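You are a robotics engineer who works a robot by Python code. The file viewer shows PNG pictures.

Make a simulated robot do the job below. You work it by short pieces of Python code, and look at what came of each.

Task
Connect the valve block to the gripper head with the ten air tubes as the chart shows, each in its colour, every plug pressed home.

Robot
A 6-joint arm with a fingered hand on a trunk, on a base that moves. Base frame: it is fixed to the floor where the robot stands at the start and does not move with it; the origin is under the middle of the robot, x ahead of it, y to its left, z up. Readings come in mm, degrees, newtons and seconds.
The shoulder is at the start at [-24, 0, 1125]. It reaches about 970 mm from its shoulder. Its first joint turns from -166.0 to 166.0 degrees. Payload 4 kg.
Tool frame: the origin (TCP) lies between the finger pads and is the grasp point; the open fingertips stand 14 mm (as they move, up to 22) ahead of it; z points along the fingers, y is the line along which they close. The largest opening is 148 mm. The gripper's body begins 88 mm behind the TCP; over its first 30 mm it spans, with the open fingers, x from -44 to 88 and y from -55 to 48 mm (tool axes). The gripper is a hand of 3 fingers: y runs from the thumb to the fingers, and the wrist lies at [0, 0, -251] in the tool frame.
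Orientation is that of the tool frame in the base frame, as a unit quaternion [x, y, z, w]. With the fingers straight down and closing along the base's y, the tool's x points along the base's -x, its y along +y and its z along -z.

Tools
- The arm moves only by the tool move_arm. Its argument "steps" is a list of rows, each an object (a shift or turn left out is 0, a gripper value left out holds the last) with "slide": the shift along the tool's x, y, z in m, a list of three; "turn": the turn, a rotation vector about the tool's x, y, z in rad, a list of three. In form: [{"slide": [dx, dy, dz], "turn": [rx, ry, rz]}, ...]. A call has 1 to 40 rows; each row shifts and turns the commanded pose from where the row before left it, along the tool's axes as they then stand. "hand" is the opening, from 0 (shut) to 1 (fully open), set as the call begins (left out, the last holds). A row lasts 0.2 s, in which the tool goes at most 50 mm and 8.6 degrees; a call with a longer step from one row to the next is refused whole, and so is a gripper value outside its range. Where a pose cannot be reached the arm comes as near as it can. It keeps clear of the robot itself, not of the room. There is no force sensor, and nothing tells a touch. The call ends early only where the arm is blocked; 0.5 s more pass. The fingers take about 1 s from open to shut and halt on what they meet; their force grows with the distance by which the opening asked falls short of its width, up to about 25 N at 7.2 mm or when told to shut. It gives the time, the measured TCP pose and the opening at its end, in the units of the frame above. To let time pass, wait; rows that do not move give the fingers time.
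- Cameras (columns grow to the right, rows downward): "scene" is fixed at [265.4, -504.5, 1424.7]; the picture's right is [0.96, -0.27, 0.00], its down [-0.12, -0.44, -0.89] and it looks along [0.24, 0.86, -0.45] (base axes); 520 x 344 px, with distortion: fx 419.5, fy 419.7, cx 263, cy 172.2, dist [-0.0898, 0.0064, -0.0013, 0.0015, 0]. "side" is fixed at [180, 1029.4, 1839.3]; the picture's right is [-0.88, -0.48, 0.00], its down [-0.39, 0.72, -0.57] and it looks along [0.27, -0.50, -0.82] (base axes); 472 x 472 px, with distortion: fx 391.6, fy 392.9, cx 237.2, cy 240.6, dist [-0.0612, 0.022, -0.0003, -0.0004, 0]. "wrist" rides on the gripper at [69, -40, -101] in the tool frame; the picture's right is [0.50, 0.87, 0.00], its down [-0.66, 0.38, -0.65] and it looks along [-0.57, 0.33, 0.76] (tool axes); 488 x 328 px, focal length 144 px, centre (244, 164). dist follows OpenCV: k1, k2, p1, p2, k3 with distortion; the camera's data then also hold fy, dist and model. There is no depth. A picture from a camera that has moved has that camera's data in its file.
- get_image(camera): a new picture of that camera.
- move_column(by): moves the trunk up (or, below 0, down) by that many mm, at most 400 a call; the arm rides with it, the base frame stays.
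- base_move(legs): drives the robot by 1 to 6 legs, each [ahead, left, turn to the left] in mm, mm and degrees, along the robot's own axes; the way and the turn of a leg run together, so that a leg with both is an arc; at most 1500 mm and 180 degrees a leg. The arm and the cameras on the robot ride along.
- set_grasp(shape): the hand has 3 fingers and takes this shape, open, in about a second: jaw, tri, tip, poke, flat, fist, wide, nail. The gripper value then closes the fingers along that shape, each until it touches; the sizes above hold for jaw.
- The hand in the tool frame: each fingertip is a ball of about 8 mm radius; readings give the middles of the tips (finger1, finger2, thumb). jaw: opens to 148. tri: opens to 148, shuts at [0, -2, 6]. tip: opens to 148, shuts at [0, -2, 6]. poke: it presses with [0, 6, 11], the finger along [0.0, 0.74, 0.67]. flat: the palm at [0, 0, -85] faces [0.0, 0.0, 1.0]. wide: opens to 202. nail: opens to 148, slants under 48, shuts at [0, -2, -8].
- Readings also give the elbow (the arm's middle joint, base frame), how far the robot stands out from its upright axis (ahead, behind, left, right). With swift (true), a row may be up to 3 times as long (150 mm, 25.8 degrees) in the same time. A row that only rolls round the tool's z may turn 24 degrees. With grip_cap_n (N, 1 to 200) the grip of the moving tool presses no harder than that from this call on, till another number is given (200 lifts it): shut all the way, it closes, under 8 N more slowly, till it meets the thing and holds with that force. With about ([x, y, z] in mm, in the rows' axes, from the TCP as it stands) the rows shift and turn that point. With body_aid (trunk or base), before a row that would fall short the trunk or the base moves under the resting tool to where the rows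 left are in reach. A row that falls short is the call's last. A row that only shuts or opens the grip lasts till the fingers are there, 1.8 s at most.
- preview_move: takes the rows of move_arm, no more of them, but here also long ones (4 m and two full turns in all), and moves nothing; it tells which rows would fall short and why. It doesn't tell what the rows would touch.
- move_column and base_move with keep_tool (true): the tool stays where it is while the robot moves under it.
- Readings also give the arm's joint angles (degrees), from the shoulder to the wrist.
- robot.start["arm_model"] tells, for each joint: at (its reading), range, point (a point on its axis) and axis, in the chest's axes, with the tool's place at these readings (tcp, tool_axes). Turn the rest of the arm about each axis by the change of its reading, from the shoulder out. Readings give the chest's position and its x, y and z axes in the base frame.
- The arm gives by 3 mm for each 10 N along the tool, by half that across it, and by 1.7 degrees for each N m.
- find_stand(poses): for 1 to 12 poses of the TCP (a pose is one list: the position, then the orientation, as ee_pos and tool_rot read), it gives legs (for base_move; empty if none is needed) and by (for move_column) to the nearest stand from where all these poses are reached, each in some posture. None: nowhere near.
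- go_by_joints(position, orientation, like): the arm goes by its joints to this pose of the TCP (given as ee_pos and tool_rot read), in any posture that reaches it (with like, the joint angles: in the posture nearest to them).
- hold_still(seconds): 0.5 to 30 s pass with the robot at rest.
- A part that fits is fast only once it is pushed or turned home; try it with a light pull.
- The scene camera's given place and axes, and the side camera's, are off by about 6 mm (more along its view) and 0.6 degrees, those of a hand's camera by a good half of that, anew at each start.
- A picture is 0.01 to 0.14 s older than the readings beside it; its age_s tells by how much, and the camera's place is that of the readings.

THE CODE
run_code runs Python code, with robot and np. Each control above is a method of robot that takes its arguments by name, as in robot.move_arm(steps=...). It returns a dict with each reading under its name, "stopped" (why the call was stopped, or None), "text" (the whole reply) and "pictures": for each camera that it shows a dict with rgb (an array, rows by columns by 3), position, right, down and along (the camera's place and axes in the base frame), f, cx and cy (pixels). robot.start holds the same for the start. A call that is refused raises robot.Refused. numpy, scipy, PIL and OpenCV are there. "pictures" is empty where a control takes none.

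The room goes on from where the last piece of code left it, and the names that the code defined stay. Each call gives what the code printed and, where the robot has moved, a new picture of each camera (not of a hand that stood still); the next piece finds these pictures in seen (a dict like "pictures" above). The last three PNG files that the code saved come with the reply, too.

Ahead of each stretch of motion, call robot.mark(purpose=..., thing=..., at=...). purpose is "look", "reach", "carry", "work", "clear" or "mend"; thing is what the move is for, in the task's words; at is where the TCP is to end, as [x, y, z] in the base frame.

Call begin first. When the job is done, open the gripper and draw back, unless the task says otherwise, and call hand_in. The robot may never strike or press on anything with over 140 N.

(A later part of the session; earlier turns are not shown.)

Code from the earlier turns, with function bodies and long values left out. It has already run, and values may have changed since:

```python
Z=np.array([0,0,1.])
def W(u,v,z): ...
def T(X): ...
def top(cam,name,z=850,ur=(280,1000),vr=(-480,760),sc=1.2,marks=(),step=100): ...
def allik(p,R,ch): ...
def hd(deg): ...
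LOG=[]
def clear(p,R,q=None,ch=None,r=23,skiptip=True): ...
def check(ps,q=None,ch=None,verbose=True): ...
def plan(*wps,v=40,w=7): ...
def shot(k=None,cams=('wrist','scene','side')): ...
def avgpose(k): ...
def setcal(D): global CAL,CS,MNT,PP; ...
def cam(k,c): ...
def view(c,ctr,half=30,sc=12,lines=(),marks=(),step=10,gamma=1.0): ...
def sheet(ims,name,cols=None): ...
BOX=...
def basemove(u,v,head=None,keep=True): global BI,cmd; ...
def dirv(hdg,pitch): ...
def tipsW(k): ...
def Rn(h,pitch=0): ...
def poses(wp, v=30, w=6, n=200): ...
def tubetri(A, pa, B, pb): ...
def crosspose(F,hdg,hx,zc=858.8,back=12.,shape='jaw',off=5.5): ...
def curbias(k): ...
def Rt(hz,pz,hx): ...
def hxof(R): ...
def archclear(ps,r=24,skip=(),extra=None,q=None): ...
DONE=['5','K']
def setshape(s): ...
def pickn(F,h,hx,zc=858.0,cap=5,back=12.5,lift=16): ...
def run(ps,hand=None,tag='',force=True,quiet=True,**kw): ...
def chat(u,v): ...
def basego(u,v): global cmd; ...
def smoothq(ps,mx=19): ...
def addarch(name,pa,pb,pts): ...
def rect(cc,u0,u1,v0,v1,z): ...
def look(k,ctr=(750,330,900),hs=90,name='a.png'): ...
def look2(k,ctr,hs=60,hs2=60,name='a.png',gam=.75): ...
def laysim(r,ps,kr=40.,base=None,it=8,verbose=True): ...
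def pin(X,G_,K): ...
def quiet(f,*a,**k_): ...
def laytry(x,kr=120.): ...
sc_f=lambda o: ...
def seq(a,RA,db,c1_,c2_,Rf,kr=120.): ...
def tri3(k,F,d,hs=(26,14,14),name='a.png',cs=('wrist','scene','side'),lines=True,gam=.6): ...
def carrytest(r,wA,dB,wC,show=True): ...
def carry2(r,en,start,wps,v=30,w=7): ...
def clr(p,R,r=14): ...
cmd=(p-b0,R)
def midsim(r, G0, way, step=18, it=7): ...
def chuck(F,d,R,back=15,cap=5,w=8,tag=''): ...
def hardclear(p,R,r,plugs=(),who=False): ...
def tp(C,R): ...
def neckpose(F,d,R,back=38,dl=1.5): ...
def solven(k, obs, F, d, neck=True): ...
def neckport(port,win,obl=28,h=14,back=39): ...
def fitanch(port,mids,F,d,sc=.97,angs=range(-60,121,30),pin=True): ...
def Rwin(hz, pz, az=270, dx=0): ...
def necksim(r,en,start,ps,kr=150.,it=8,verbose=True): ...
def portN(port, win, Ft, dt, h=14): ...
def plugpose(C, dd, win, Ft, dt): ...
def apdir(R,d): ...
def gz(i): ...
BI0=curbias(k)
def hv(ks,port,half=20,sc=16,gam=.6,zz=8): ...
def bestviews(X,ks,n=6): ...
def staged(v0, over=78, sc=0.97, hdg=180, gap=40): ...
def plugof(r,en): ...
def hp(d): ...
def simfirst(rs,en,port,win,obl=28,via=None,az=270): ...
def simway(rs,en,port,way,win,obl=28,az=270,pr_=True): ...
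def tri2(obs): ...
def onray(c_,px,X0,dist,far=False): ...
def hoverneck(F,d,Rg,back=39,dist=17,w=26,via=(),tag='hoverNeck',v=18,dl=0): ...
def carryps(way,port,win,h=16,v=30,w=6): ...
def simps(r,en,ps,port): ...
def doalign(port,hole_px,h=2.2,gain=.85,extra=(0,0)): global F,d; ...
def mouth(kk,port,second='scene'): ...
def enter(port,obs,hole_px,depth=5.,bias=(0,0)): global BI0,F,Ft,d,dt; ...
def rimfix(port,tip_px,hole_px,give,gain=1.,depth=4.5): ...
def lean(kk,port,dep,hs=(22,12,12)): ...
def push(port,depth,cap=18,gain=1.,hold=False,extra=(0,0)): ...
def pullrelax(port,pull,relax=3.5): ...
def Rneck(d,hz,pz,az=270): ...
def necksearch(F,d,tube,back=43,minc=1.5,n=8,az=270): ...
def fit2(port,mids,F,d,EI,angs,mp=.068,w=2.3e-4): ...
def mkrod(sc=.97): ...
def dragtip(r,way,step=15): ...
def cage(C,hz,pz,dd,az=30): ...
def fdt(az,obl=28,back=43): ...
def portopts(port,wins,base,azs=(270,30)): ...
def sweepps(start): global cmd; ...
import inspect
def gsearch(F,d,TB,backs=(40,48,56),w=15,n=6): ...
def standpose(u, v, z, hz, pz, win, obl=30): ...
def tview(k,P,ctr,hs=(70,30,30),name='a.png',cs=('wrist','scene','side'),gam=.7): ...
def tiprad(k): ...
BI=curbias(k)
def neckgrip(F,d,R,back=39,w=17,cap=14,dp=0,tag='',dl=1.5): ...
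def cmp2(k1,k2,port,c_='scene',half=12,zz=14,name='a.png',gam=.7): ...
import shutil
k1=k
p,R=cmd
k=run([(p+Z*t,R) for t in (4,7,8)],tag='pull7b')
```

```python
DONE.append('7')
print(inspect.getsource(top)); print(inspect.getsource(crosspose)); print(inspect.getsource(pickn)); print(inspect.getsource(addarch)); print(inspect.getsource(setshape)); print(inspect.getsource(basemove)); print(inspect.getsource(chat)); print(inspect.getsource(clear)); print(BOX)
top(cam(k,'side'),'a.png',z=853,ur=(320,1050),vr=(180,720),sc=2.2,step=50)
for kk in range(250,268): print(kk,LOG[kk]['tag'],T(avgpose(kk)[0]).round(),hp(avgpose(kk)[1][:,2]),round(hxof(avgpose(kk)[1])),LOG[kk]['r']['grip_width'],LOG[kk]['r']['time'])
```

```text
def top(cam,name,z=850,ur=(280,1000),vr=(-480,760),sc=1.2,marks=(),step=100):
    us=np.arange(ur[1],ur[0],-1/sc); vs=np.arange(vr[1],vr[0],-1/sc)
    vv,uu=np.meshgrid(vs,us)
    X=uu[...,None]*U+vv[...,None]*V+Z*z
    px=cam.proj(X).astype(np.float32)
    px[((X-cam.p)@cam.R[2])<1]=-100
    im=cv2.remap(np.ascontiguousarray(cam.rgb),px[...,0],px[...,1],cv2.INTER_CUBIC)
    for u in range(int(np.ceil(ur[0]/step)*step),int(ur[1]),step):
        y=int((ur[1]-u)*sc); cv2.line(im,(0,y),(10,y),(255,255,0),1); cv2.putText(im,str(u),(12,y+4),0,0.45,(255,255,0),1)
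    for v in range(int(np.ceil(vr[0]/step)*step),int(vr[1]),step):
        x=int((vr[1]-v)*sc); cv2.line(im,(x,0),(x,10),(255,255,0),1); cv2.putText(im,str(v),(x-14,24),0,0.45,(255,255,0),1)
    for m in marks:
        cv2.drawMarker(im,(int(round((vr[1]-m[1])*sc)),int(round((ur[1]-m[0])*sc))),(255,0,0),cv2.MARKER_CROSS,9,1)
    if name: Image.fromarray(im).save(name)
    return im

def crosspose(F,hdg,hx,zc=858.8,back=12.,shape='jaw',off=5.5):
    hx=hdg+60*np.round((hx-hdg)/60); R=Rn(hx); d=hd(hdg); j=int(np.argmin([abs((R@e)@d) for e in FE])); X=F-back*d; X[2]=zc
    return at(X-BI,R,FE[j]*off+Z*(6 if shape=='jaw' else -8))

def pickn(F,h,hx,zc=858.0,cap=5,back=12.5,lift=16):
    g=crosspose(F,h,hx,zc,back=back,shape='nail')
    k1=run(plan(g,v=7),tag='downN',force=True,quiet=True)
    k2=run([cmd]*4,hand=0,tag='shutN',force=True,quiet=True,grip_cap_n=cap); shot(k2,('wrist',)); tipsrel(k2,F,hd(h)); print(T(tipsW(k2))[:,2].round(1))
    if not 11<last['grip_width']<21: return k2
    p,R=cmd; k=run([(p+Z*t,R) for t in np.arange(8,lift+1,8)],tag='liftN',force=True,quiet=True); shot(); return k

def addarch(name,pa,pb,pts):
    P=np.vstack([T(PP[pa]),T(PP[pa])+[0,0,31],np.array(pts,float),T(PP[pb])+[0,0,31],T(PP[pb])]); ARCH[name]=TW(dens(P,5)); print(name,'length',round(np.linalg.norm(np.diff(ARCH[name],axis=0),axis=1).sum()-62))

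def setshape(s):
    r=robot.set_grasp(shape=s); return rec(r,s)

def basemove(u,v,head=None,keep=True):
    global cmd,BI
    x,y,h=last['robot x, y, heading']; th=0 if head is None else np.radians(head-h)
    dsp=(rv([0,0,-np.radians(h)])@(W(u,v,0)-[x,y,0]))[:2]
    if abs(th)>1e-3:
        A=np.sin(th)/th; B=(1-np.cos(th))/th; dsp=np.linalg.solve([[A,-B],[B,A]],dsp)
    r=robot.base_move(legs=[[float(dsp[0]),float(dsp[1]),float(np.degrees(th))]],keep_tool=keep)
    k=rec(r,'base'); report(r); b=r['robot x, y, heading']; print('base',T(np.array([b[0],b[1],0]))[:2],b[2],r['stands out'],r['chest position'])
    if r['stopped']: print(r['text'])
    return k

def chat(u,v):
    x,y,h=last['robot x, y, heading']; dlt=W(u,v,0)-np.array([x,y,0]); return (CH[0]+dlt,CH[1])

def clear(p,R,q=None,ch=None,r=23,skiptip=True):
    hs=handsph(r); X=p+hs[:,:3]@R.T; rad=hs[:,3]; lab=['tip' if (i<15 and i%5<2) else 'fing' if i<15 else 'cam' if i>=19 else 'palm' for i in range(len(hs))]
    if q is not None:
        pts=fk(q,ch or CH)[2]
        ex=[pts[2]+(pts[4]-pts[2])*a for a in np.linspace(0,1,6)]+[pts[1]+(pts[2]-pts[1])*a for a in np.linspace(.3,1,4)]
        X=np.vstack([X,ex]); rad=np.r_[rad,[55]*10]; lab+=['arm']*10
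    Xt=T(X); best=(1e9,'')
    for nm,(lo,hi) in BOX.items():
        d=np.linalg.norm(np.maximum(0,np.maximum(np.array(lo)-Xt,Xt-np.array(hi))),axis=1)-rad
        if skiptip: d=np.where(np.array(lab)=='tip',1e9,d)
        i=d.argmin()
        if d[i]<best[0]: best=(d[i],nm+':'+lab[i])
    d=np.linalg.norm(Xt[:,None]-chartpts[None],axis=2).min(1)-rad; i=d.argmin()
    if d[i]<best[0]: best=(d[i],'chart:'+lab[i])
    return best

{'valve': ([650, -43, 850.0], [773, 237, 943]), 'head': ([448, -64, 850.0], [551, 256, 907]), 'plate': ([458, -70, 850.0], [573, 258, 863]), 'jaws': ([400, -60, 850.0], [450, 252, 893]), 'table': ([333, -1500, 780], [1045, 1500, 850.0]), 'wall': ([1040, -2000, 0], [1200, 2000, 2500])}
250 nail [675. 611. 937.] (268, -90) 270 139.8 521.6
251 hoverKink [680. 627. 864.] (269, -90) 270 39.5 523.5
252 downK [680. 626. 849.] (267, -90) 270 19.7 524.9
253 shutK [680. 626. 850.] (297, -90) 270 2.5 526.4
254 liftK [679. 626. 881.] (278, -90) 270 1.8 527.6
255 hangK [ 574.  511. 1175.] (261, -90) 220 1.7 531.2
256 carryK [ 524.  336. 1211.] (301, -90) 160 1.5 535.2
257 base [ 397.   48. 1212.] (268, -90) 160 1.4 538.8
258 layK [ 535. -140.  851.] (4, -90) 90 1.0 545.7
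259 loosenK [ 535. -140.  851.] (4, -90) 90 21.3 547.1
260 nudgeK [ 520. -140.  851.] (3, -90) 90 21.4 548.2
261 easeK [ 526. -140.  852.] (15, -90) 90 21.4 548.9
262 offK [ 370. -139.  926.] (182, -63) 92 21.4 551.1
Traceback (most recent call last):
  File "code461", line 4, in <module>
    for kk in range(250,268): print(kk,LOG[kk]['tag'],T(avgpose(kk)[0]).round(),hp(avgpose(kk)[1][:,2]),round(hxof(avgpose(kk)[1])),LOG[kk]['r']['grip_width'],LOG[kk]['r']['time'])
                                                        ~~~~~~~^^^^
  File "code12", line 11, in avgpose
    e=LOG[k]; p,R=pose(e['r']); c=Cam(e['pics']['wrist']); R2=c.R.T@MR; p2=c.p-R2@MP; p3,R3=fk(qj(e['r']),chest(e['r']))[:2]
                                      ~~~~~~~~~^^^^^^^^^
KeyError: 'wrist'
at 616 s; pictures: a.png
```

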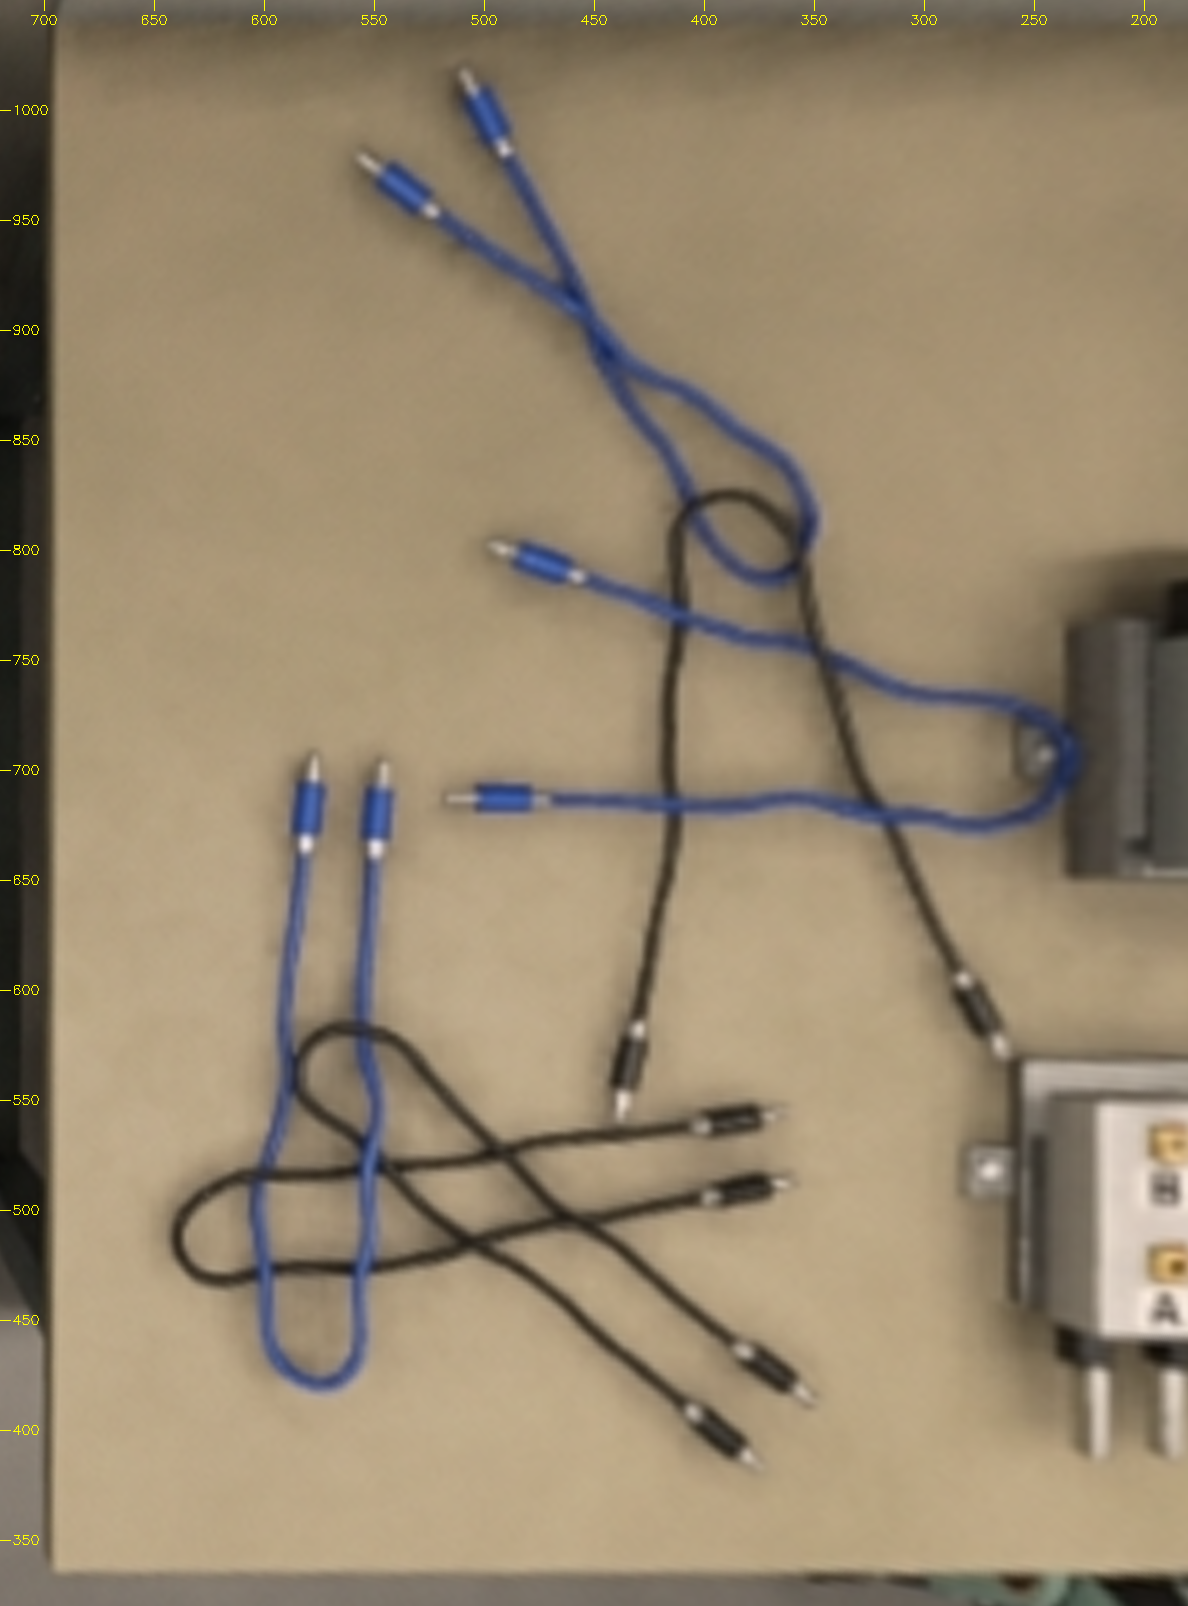

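```python
ch=chat(155,100)
def qopts(p,R,ch): return [q.round().astype(int).tolist() for q in allik(p,R,ch) if q[4]>0]
for n,(p,R) in dict(kink=(W(421,575,850),Rn(270)),hang=(W(421,575,1180),Rn(250)),mid=(W(375,100,1205),Rn(160)),lay0=(W(305,-150,1150),Rn(90)),lay1=(W(303,-150,1075),Rn(90)),lay2=(W(345,-150,1035),Rn(90)),lay3=(W(528,-150,852),Rn(90)),neck=(W(312,-130,860),Rwin(180,-56,270)),neck2=(W(494,-140,872),Rneck(dirv(304,-15),306,-59,270))).items(): print(n,qopts(p,R,ch))
print('D'); portopts('D',(180,200,220,240,260,280),(155,100),azs=(270,))
print('9'); portopts('9',(110,130,150,190,210,230),(155,100),azs=(270,))
```

```text
kink [[-58, 46, 90, -10, 41, -114]]
hang [[-62, 25, 68, -7, 83, -97]]
mid [[-1, -29, 123, 0, 78, -68]]
lay0 [[60, -15, 123, 7, 68, -63]]
lay1 [[59, -10, 132, 8, 54, -63]]
lay2 [[52, -3, 132, 8, 47, -57]]
lay3 [[31, 34, 111, 8, 29, -38]]
neck [[34, 33, 125, -20, 46, -17]]
neck2 [[24, 25, 140, -146, 22, -2]]
D
270 180 [  -7   30   96    3   74 -174] (26.5, 'D', 'f2.0') {'4H': 12, '2F': 3} 44 valve:fing
270 200 [-12  30  96  -5  74 175] (26.0, 'D', 'f2.0') {'4H': -8, '2F': 6} 48 valve:fing
270 220 [-16  29  99 -14  71 164] (25.4, 'D', 'f2.0') {} 53 head:fing
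270 240 [-20  27 104 -22  66 154] (25.7, 'D', 'f2.0') {} 49 head:fing
270 260 [-24  23 111 -31  60 144] (26.4, 'D', 'f2.0') {} 47 head:fing
270 280 [-26  19 118 -40  51 136] (26.4, 'D', 'f2.0') {} 47 head:fing
9
270 110 [  20   43   66   24   84 -137] (26.0, '9', 'f2.0') {} 49 valve:fing
270 130 [  18   48   56   17   93 -150] (23.9, 'plug7', 'f1.0') {} 47 valve:fing
270 150 [  14   52   47    9  100 -165] (21.4, 'plug7', 'f1.0') {} 47 valve:fing
270 190 [  7  52  48  -7 100 163] (26.4, '9', 'f2.0') {} 47 valve:fing
270 210 [  4  48  56 -15  93 149] (25.7, '9', 'f2.0') {} 47 valve:fing
270 230 [  1  42  67 -21  83 135] (19.5, 'plug7', 'f2.5') {} 47 valve:fing
at 616 s; pictures: none, as the robot has not moved
```

```python
p,R=cmd; aw=hd(318)
def liftoff(aw,then,w=30,relax=3,tag='off'):
    p,R=cmd
    run([(p-Z*relax,R)]*2,hand=w/148,tag='open'+tag)
    ps=smoothq(poses([(p+aw*16+Z*10,R),(p+aw*50+Z*45,R)]+[(a-BI,b) for a,b in then],v=36,w=8)); return ps
wp=[(p+aw*16+Z*10,R),(p+aw*50+Z*45,R),(W(700,-40,1170)-BI,Rt(135,-75,235)),(W(560,90,1265)-BI,Rn(255))]
ps=smoothq(poses(wp,v=38,w=8)); check(ps); print(archclear(ps,23)); print([round(clear(p_+BI,R_)[0]) for p_,R_ in ps])
t7=tubetri(cam(k,'side'),[(285,195),(283,178),(284,160),(286,148),(281,141),(272,141),(262,148),(248,161),(240,175)],cam(k,'scene'),[(214,200),(220,175),(232,145),(245,117),(255,107),(268,108),(278,120),(287,135)])
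look2(k,(590,20,1060),hs=70,hs2=80,name='b.png')
```

```text
rows 14 ik True margin 7 maxdq 14 min|j5| 92 clear 68 valve:fing q [ -31.   12.   69.   -4.   92. -135.]
[34, 48, 59, 69, 78, 81, 77, 63, 51, 49, 53, 66, 78, 84]
[64, 87, 118, 136, 152, 171, 198, 232, 266, 298, 321, 332, 338, 341]
(285, 195) [ 519.   93. 1019.] 0.2
(283, 178) [ 527.   75. 1067.] 0.3
(284, 160) [ 527.   49. 1109.] 0.2
(286, 148) [ 522.   31. 1134.] 0.2
(281, 141) [ 537.   25. 1153.] 0.1
(272, 141) [ 561.   30. 1157.] 0.2
(262, 148) [ 587.   44. 1147.] 0.1
(248, 161) [ 624.   76. 1131.] 0.1
(240, 175) [ 645.  113. 1119.] 0.1
at 616 s; pictures: b.png
```

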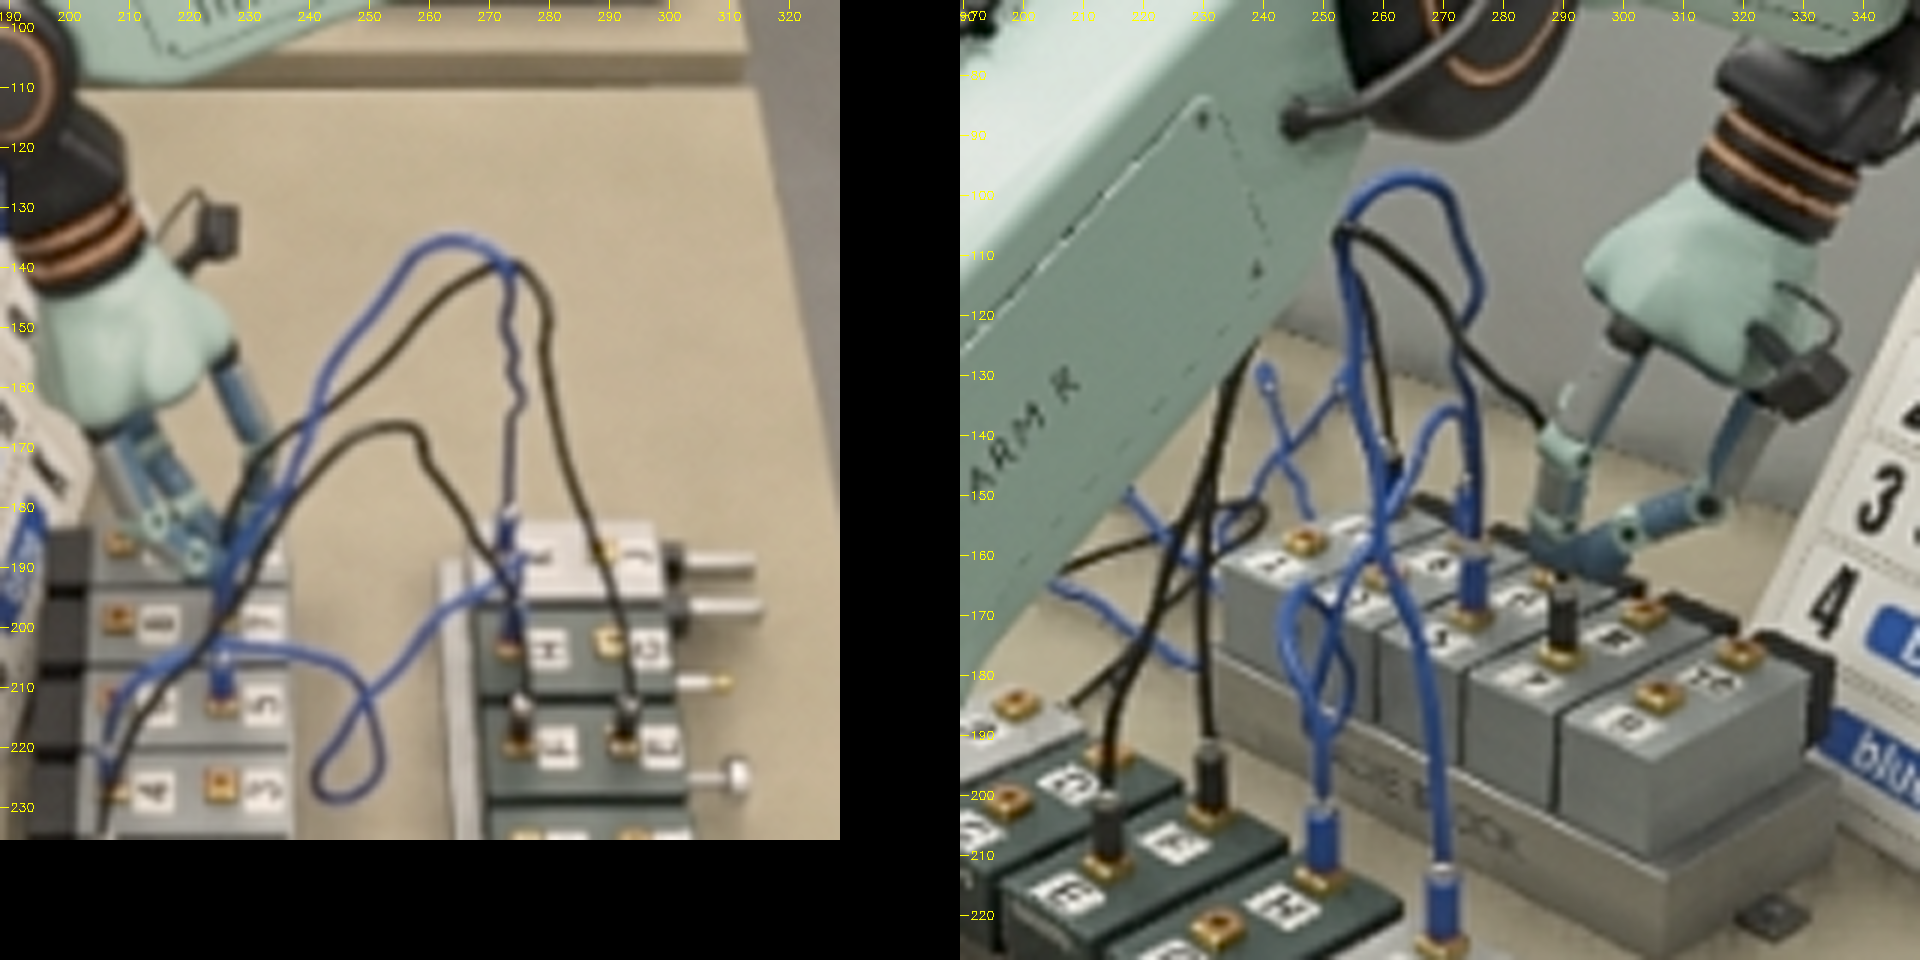

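```python
robot.mark(purpose='clear',thing='plug in port 7',at=list(map(float,wp[-1][0]+BI)))
run([(p-Z*3,R)]*2,hand=30/148,tag='open7')
ps=smoothq(poses(wp,v=38,w=8)); k=run(ps,tag='off7')
robot.mark(purpose='reach',thing='blue tube for 9-D',at=list(map(float,W(421,575,852))))
k=basego(155,100)
look2(k,(590,20,1060),hs=70,hs2=80,name='b.png')
```

```text
t=616.9 stop: None TCP(uvz) [ 686.92   41.78 1000.6 ] err(uvz) [ 4.22  2.83 -3.55] rot [ 0.07 -0.19 -0.17] w 32.1 [[21.1, 12.2, 5.9], [-20.1, 11.4, 6.1], [-0.6, -24.2, 5.4]] q [ -10.   49.   52.   18.   90. -115.]
t=620.2 stop: None TCP(uvz) [ 558.83   88.55 1266.5 ] err(uvz) [ 4.25  0.63 -2.44] rot [-0.12 -0.3  -0.24] w 31.7 [[19.4, 12.7, 6.2], [-20.1, 11.9, 4.6], [-0.2, -22.6, 5.7]] q [ -31.   12.   69.   -4.   92. -134.]
t=623.2 stop: None TCP(uvz) [ 573.64  326.43 1265.8 ] err(uvz) [ 19.06 238.52  -3.14] rot [ 0.09 -0.21 -0.24] w 31.7 [[19.4, 12.7, 6.2], [-20.1, 11.9, 4.6], [-0.2, -22.6, 5.7]] q [ -31.   12.   69.   -4.   92. -135.]
base [151.51  98.34] 29.5 [489.0, 278.0, 364.0, 260.0] [35.4, 129.3, 1129.5]
at 623 s; pictures: scene, wrist, side, b.png
```

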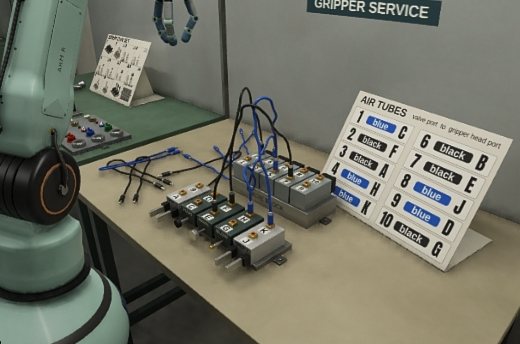

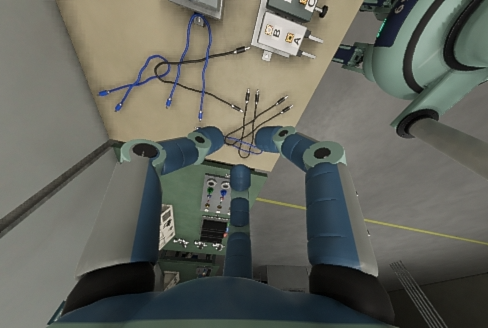

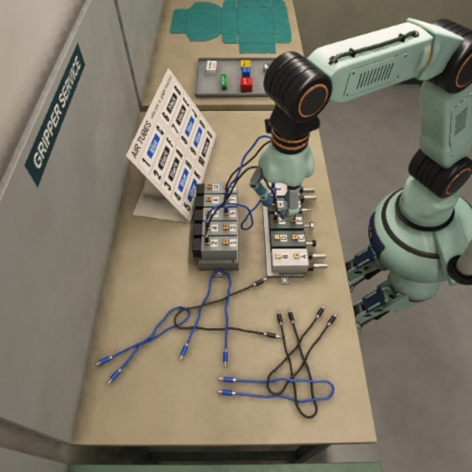

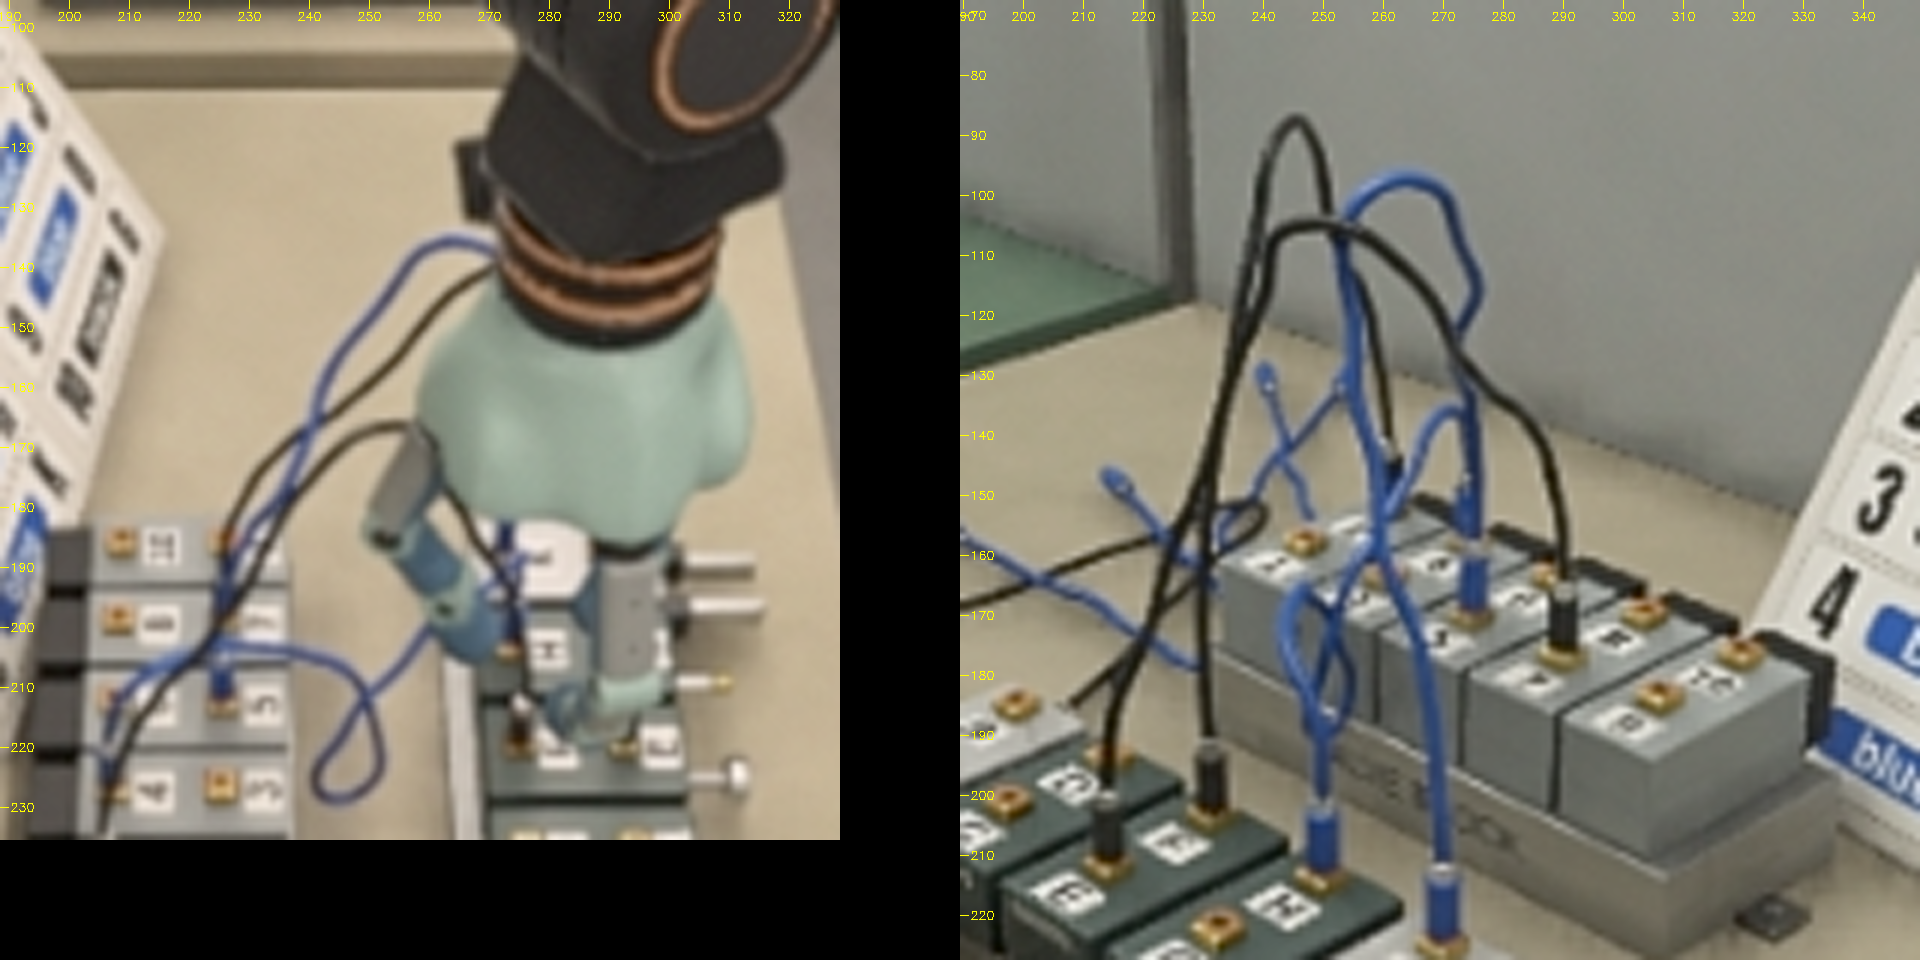

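```python
t7=tubetri(cam(k,'scene'),[(218,178),(228,155),(235,128),(241,108),(248,104),(255,106),(265,115),(275,130),(284,137),(289,150)],cam(k-3,'side'),[(293,212),(288,190),(281,165),(279,147),(273,139),(262,146),(250,158),(238,168),(229,175),(226,190)])
BI=curbias(k); print(T(BI).round(1))
KA=W(421,575,853.3)
g=crosspose(KA,90,270,854.5,back=0,shape='nail',off=3); print(T(g[0]+BI).round(1),hxof(g[1]))
ps=smoothq(poses([(W(450,545,960)-BI,g[1]),(g[0]+Z*22,g[1])],v=45,w=8)); check(ps); print(archclear(ps,60))
```

```text
(218, 178) [500.  93. 993.] 0.2
(228, 155) [ 517.   75. 1049.] 0.2
(235, 128) [ 536.   71. 1108.] 0.1
(241, 108) [ 544.   59. 1153.] 0.1
(248, 104) [ 551.   45. 1163.] 0.1
(255, 106) [ 556.   30. 1161.] 0.2
(265, 115) [ 679.  125. 1088.] 0.1
(275, 130) [ 578.   -6. 1112.] 0.0
(284, 137) [ 676.   57. 1051.] 0.0
(289, 150) [ 622.   -7. 1054.] 0.1
[ 4.5  0.6 -2.7]
[418.  575.  846.5] 270.0
rows 13 ik True margin 25 maxdq 5 min|j5| 42 clear 36 table:fing q [ -59.   43.   91.  -10.   42. -114.]
[194, 210, 213, 222, 235, 252, 272, 294, 317, 340, 356, 358, 359]
at 623 s; pictures: none, as the robot has not moved
```

```python
addarch('7E','E','7',[(500,93,993),(517,78,1049),(533,65,1108),(544,52,1153),(556,33,1163),(590,33,1148),(630,42,1105),(665,50,1062),(682,47,1020)])
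setshape('nail')
k=run(ps,hand=30/148,tag='hoverKink9'); print(T(curbias(k)).round(1),T(tipsW(k)).round(1))
def kview(k,KA,hdg,name='a.png',half=44):
    cc=cam(k,'wrist'); L=[cc.proj(np.array([KA-25*hd(hdg),KA+25*hd(hdg)])),cc.proj(np.array([KA-10*hd(hdg+90),KA+10*hd(hdg+90)]))]
    sheet([view(cc,cc.proj(KA),half,880//(2*half),L,gamma=.8,step=5)],name,1)
kview(k,KA,90)
```

```text
7E length 486
t=627.3 stop: None TCP(uvz) [422.11 576.25 867.7 ] err(uvz) [ 8.63  1.86 -3.5 ] rot [-0.16  0.04 -0.13] w 30.2 [[19.2, 11.9, -8.0], [-20.3, 11.8, -8.3], [-0.1, -23.1, -7.8]] q [ -58.   44.   90.  -10.   43. -115.]
[ 7.5  0.7 -3.5] [[409.  556.  875.8]
 [409.2 595.5 876. ]
 [444.1 575.2 875.5]]
at 627 s; pictures: scene, wrist, side, a.png
```

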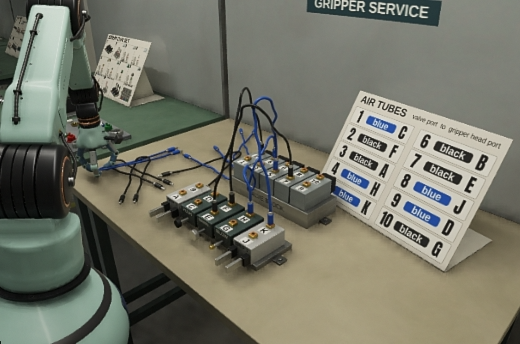

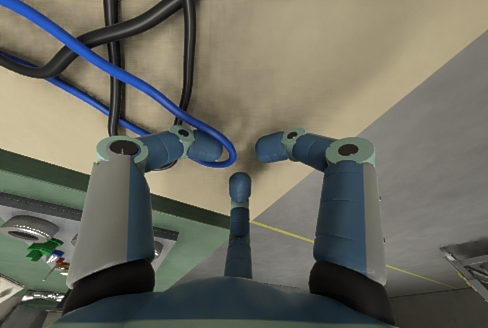

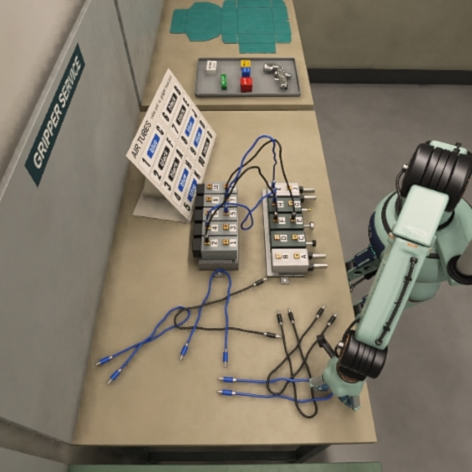

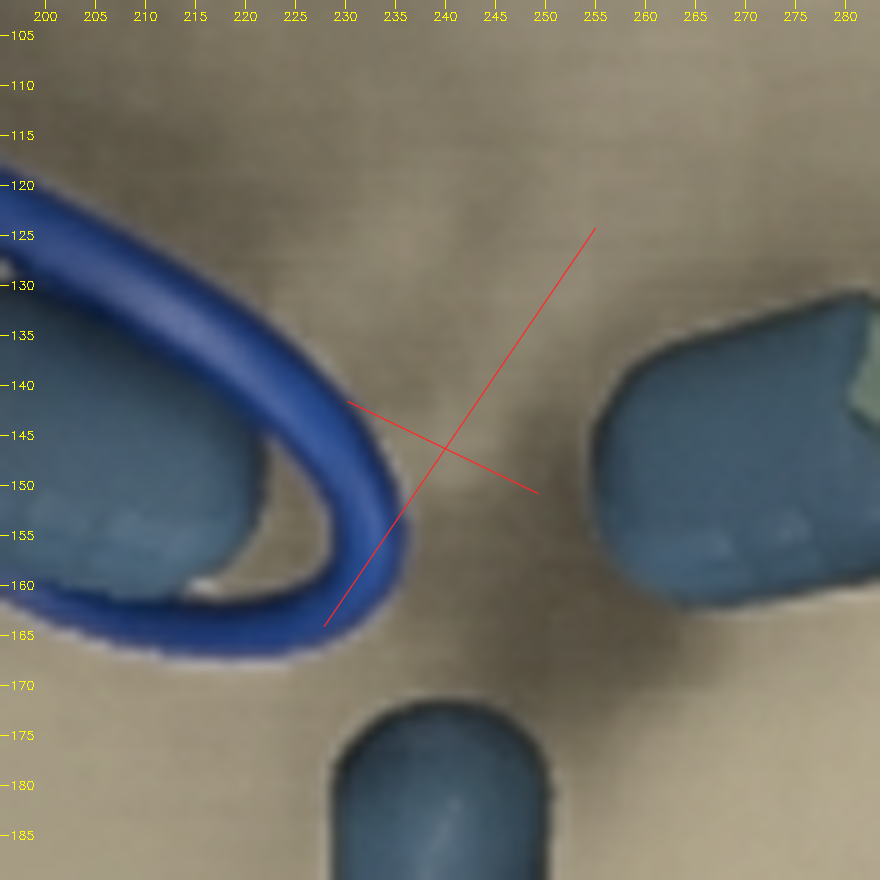

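```python
ci=cam(k-2,'side'); cw=cam(k,'wrist')
poly=[ci.proj(W(u,v,853)) for u,v in [(520,553),(480,555),(450,556),(432,559),(423,567),(421,577),(425,588),(436,597),(455,600),(490,603)]]
kk_=tubetri(cw,[(150,92),(180,114),(200,125),(215,135),(226,144),(232,152),(231,160),(222,164),(208,163)],ci,poly)
```

```text
(150, 92) [492. 559. 869.] 0.1
(180, 114) [472. 561. 873.] 0.0
(200, 125) [461. 594. 818.] 0.1
(215, 135) [447. 563. 875.] 0.0
(226, 144) [438. 565. 876.] 0.1
(232, 152) [424. 586. 852.] 0.0
(231, 160) [428. 575. 877.] 0.0
(222, 164) [436. 572. 889.] 0.1
(208, 163) [445. 570. 896.] 0.2
at 627 s; pictures: none, as the robot has not moved
```

```python
BI=curbias(k); p,R=cmd
k=run(plan((p+W(3,1.5,-7),R),v=5),hand=22/148,tag='downK9')
k=run([cmd]*3,hand=0,tag='shutK9',grip_cap_n=5); print(tiprad(k),T(tipsW(k)).round(1))
kview(k,tipsW(k).mean(0),90)
```

```text
t=628.2 stop: None TCP(uvz) [422.03 576.52 861.8 ] err(uvz) [ 5.55  0.63 -2.4 ] rot [-0.16  0.04 -0.13] w 20.1 [[14.7, 7.7, -8.7], [-14.2, 9.2, -8.9], [0.8, -17.3, -9.1]] q [ -58.   45.   89.  -10.   42. -115.]
t=629.5 stop: None TCP(uvz) [422.13 576.7  862.1 ] err(uvz) [ 5.65  0.81 -2.1 ] rot [-0.16  0.04 -0.13] w 2.0 [[9.2, 4.9, -6.7], [-10.3, 5.8, -7.5], [-0.3, -11.3, -7.0]] q [ -58.   45.   89.  -10.   42. -115.]
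(np.float64(11.188192329303357), [np.float64(19.5), np.float64(19.8), np.float64(18.8)], array([-0.5, -0.2, -7.1])) [[417.  567.6 868.1]
 [416.2 587.1 868.9]
 [433.3 577.  868.4]]
at 630 s; pictures: scene, wrist, side, a.png
```

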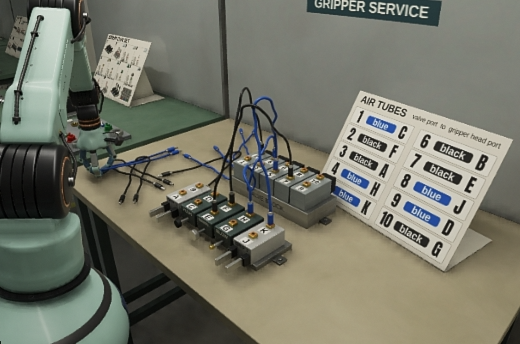

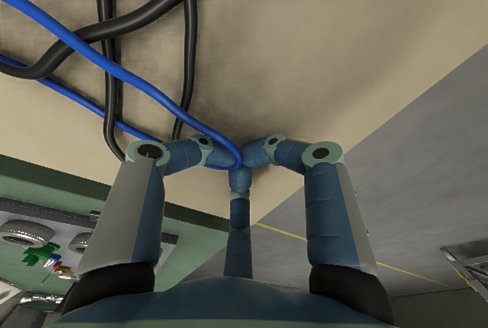

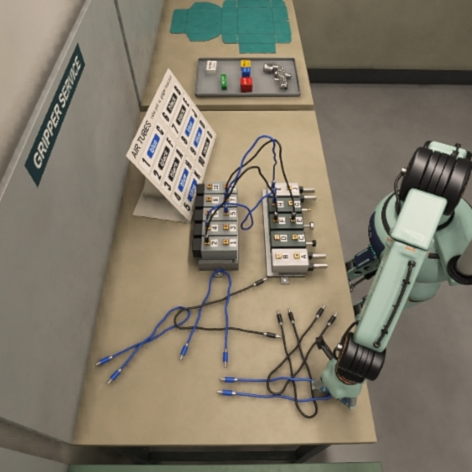

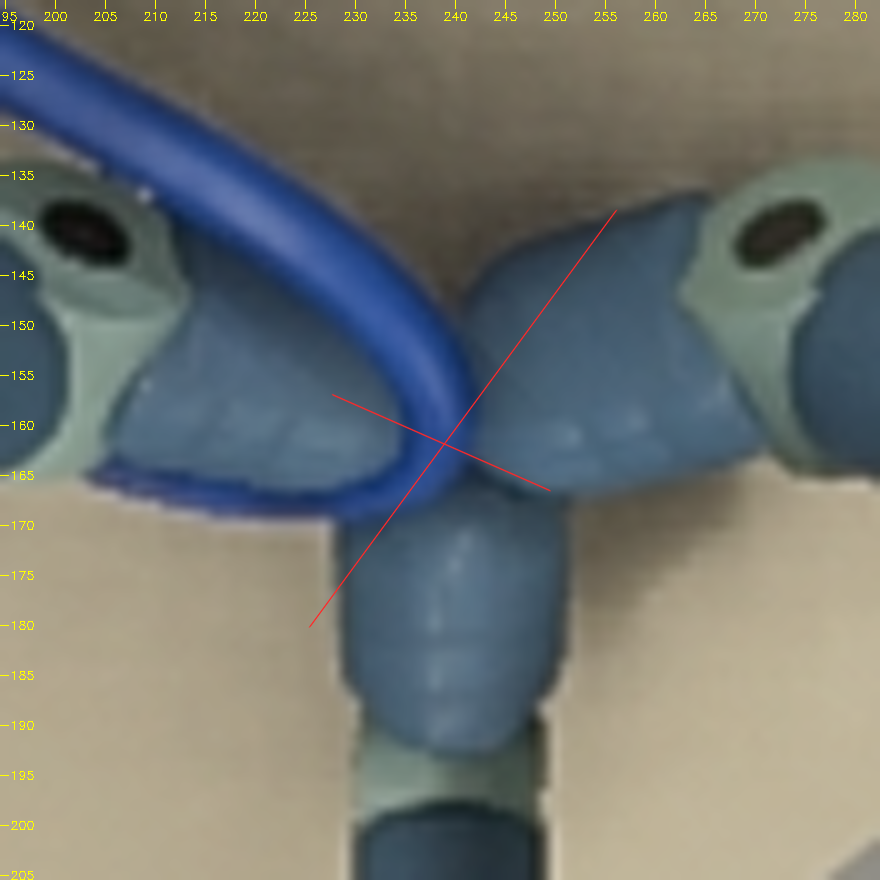

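```python
p,R=cmd; robot.mark(purpose='carry',thing='blue tube for 9-D to the front edge',at=list(map(float,W(528,-150,852))))
ps=[(p+Z*t,R) for t in (6,14,26,42,62,85,110,135,160,185,208,226,238)]
k=run(ps,tag='liftK9'); print(tiprad(k))
look2(k,(500,560,940),hs=80,hs2=70,name='a.png')
```

```text
t=632.5 stop: None TCP(uvz) [ 420.51  577.49 1099.7 ] err(uvz) [ 4.03  1.6  -2.5 ] rot [-0.06  0.1  -0.13] w 2.0 [[9.2, 4.9, -6.7], [-9.5, 6.3, -7.0], [-0.4, -10.2, -7.3]] q [ -61.   27.   78.   -7.   71. -117.]
(np.float64(10.681741039231646), [np.float64(18.8), np.float64(18.8), np.float64(17.9)], array([-0.2,  0.3, -7. ]))
at 633 s; pictures: scene, wrist, side, a.png
```

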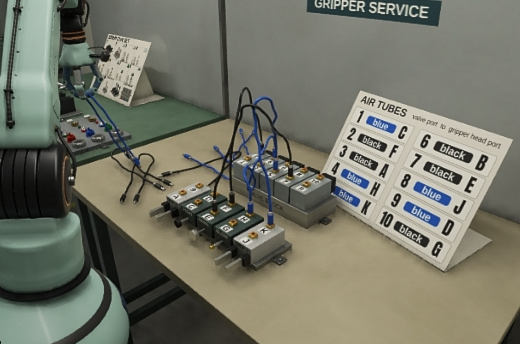

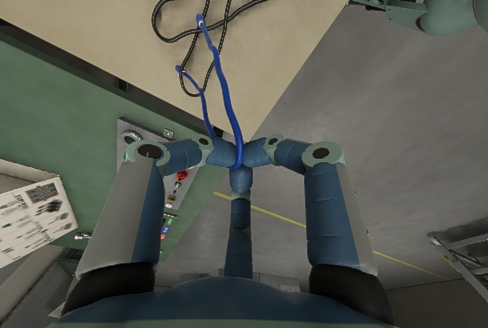

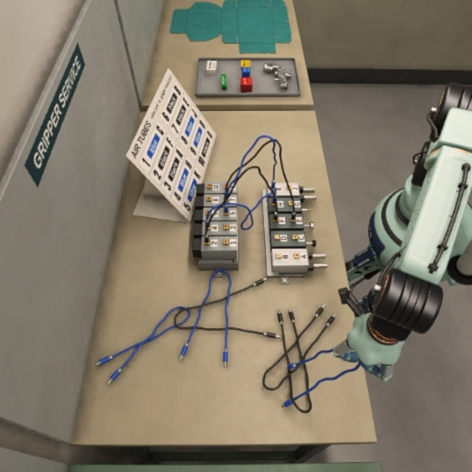

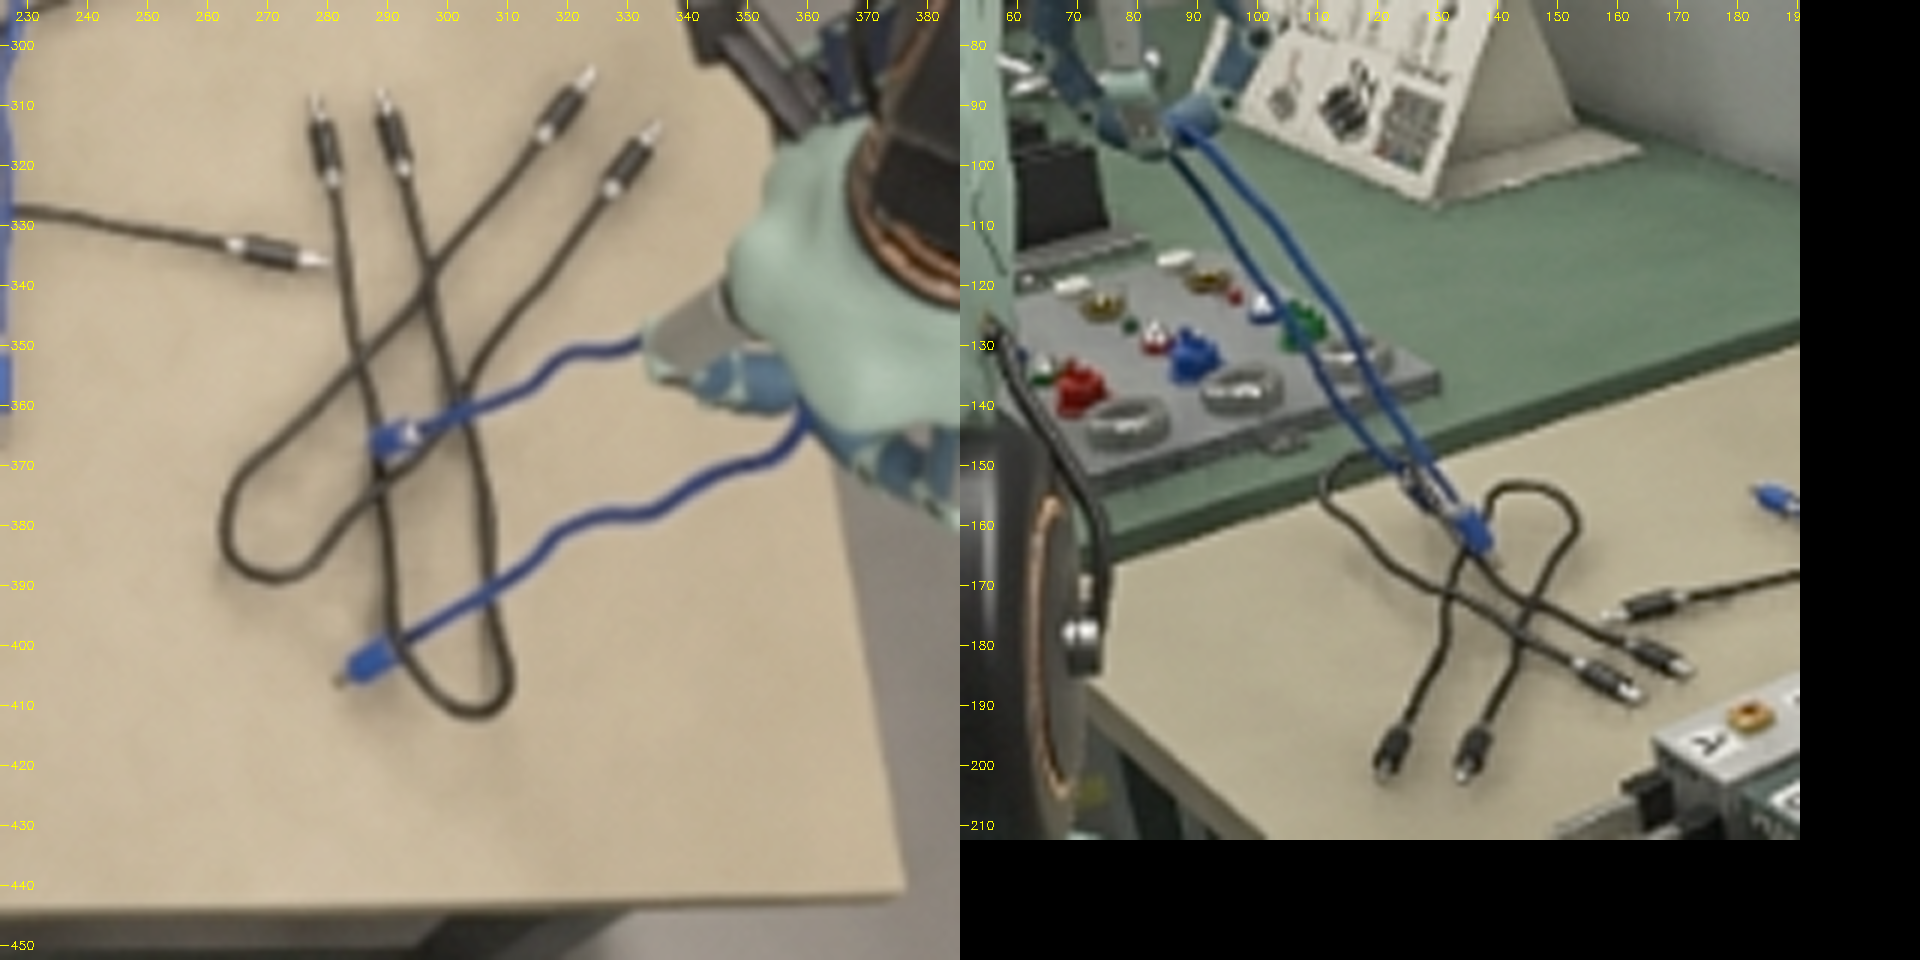

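```python
shot(k); cw=cam(k,'wrist')
look2(k,(510,590,880),hs=40,hs2=32,name='a.png'); sheet([view(cw,(195,70),48,10,gamma=.8,step=10)],'b.png',1)
```

```text
at 633 s; pictures: a.png, b.png
```

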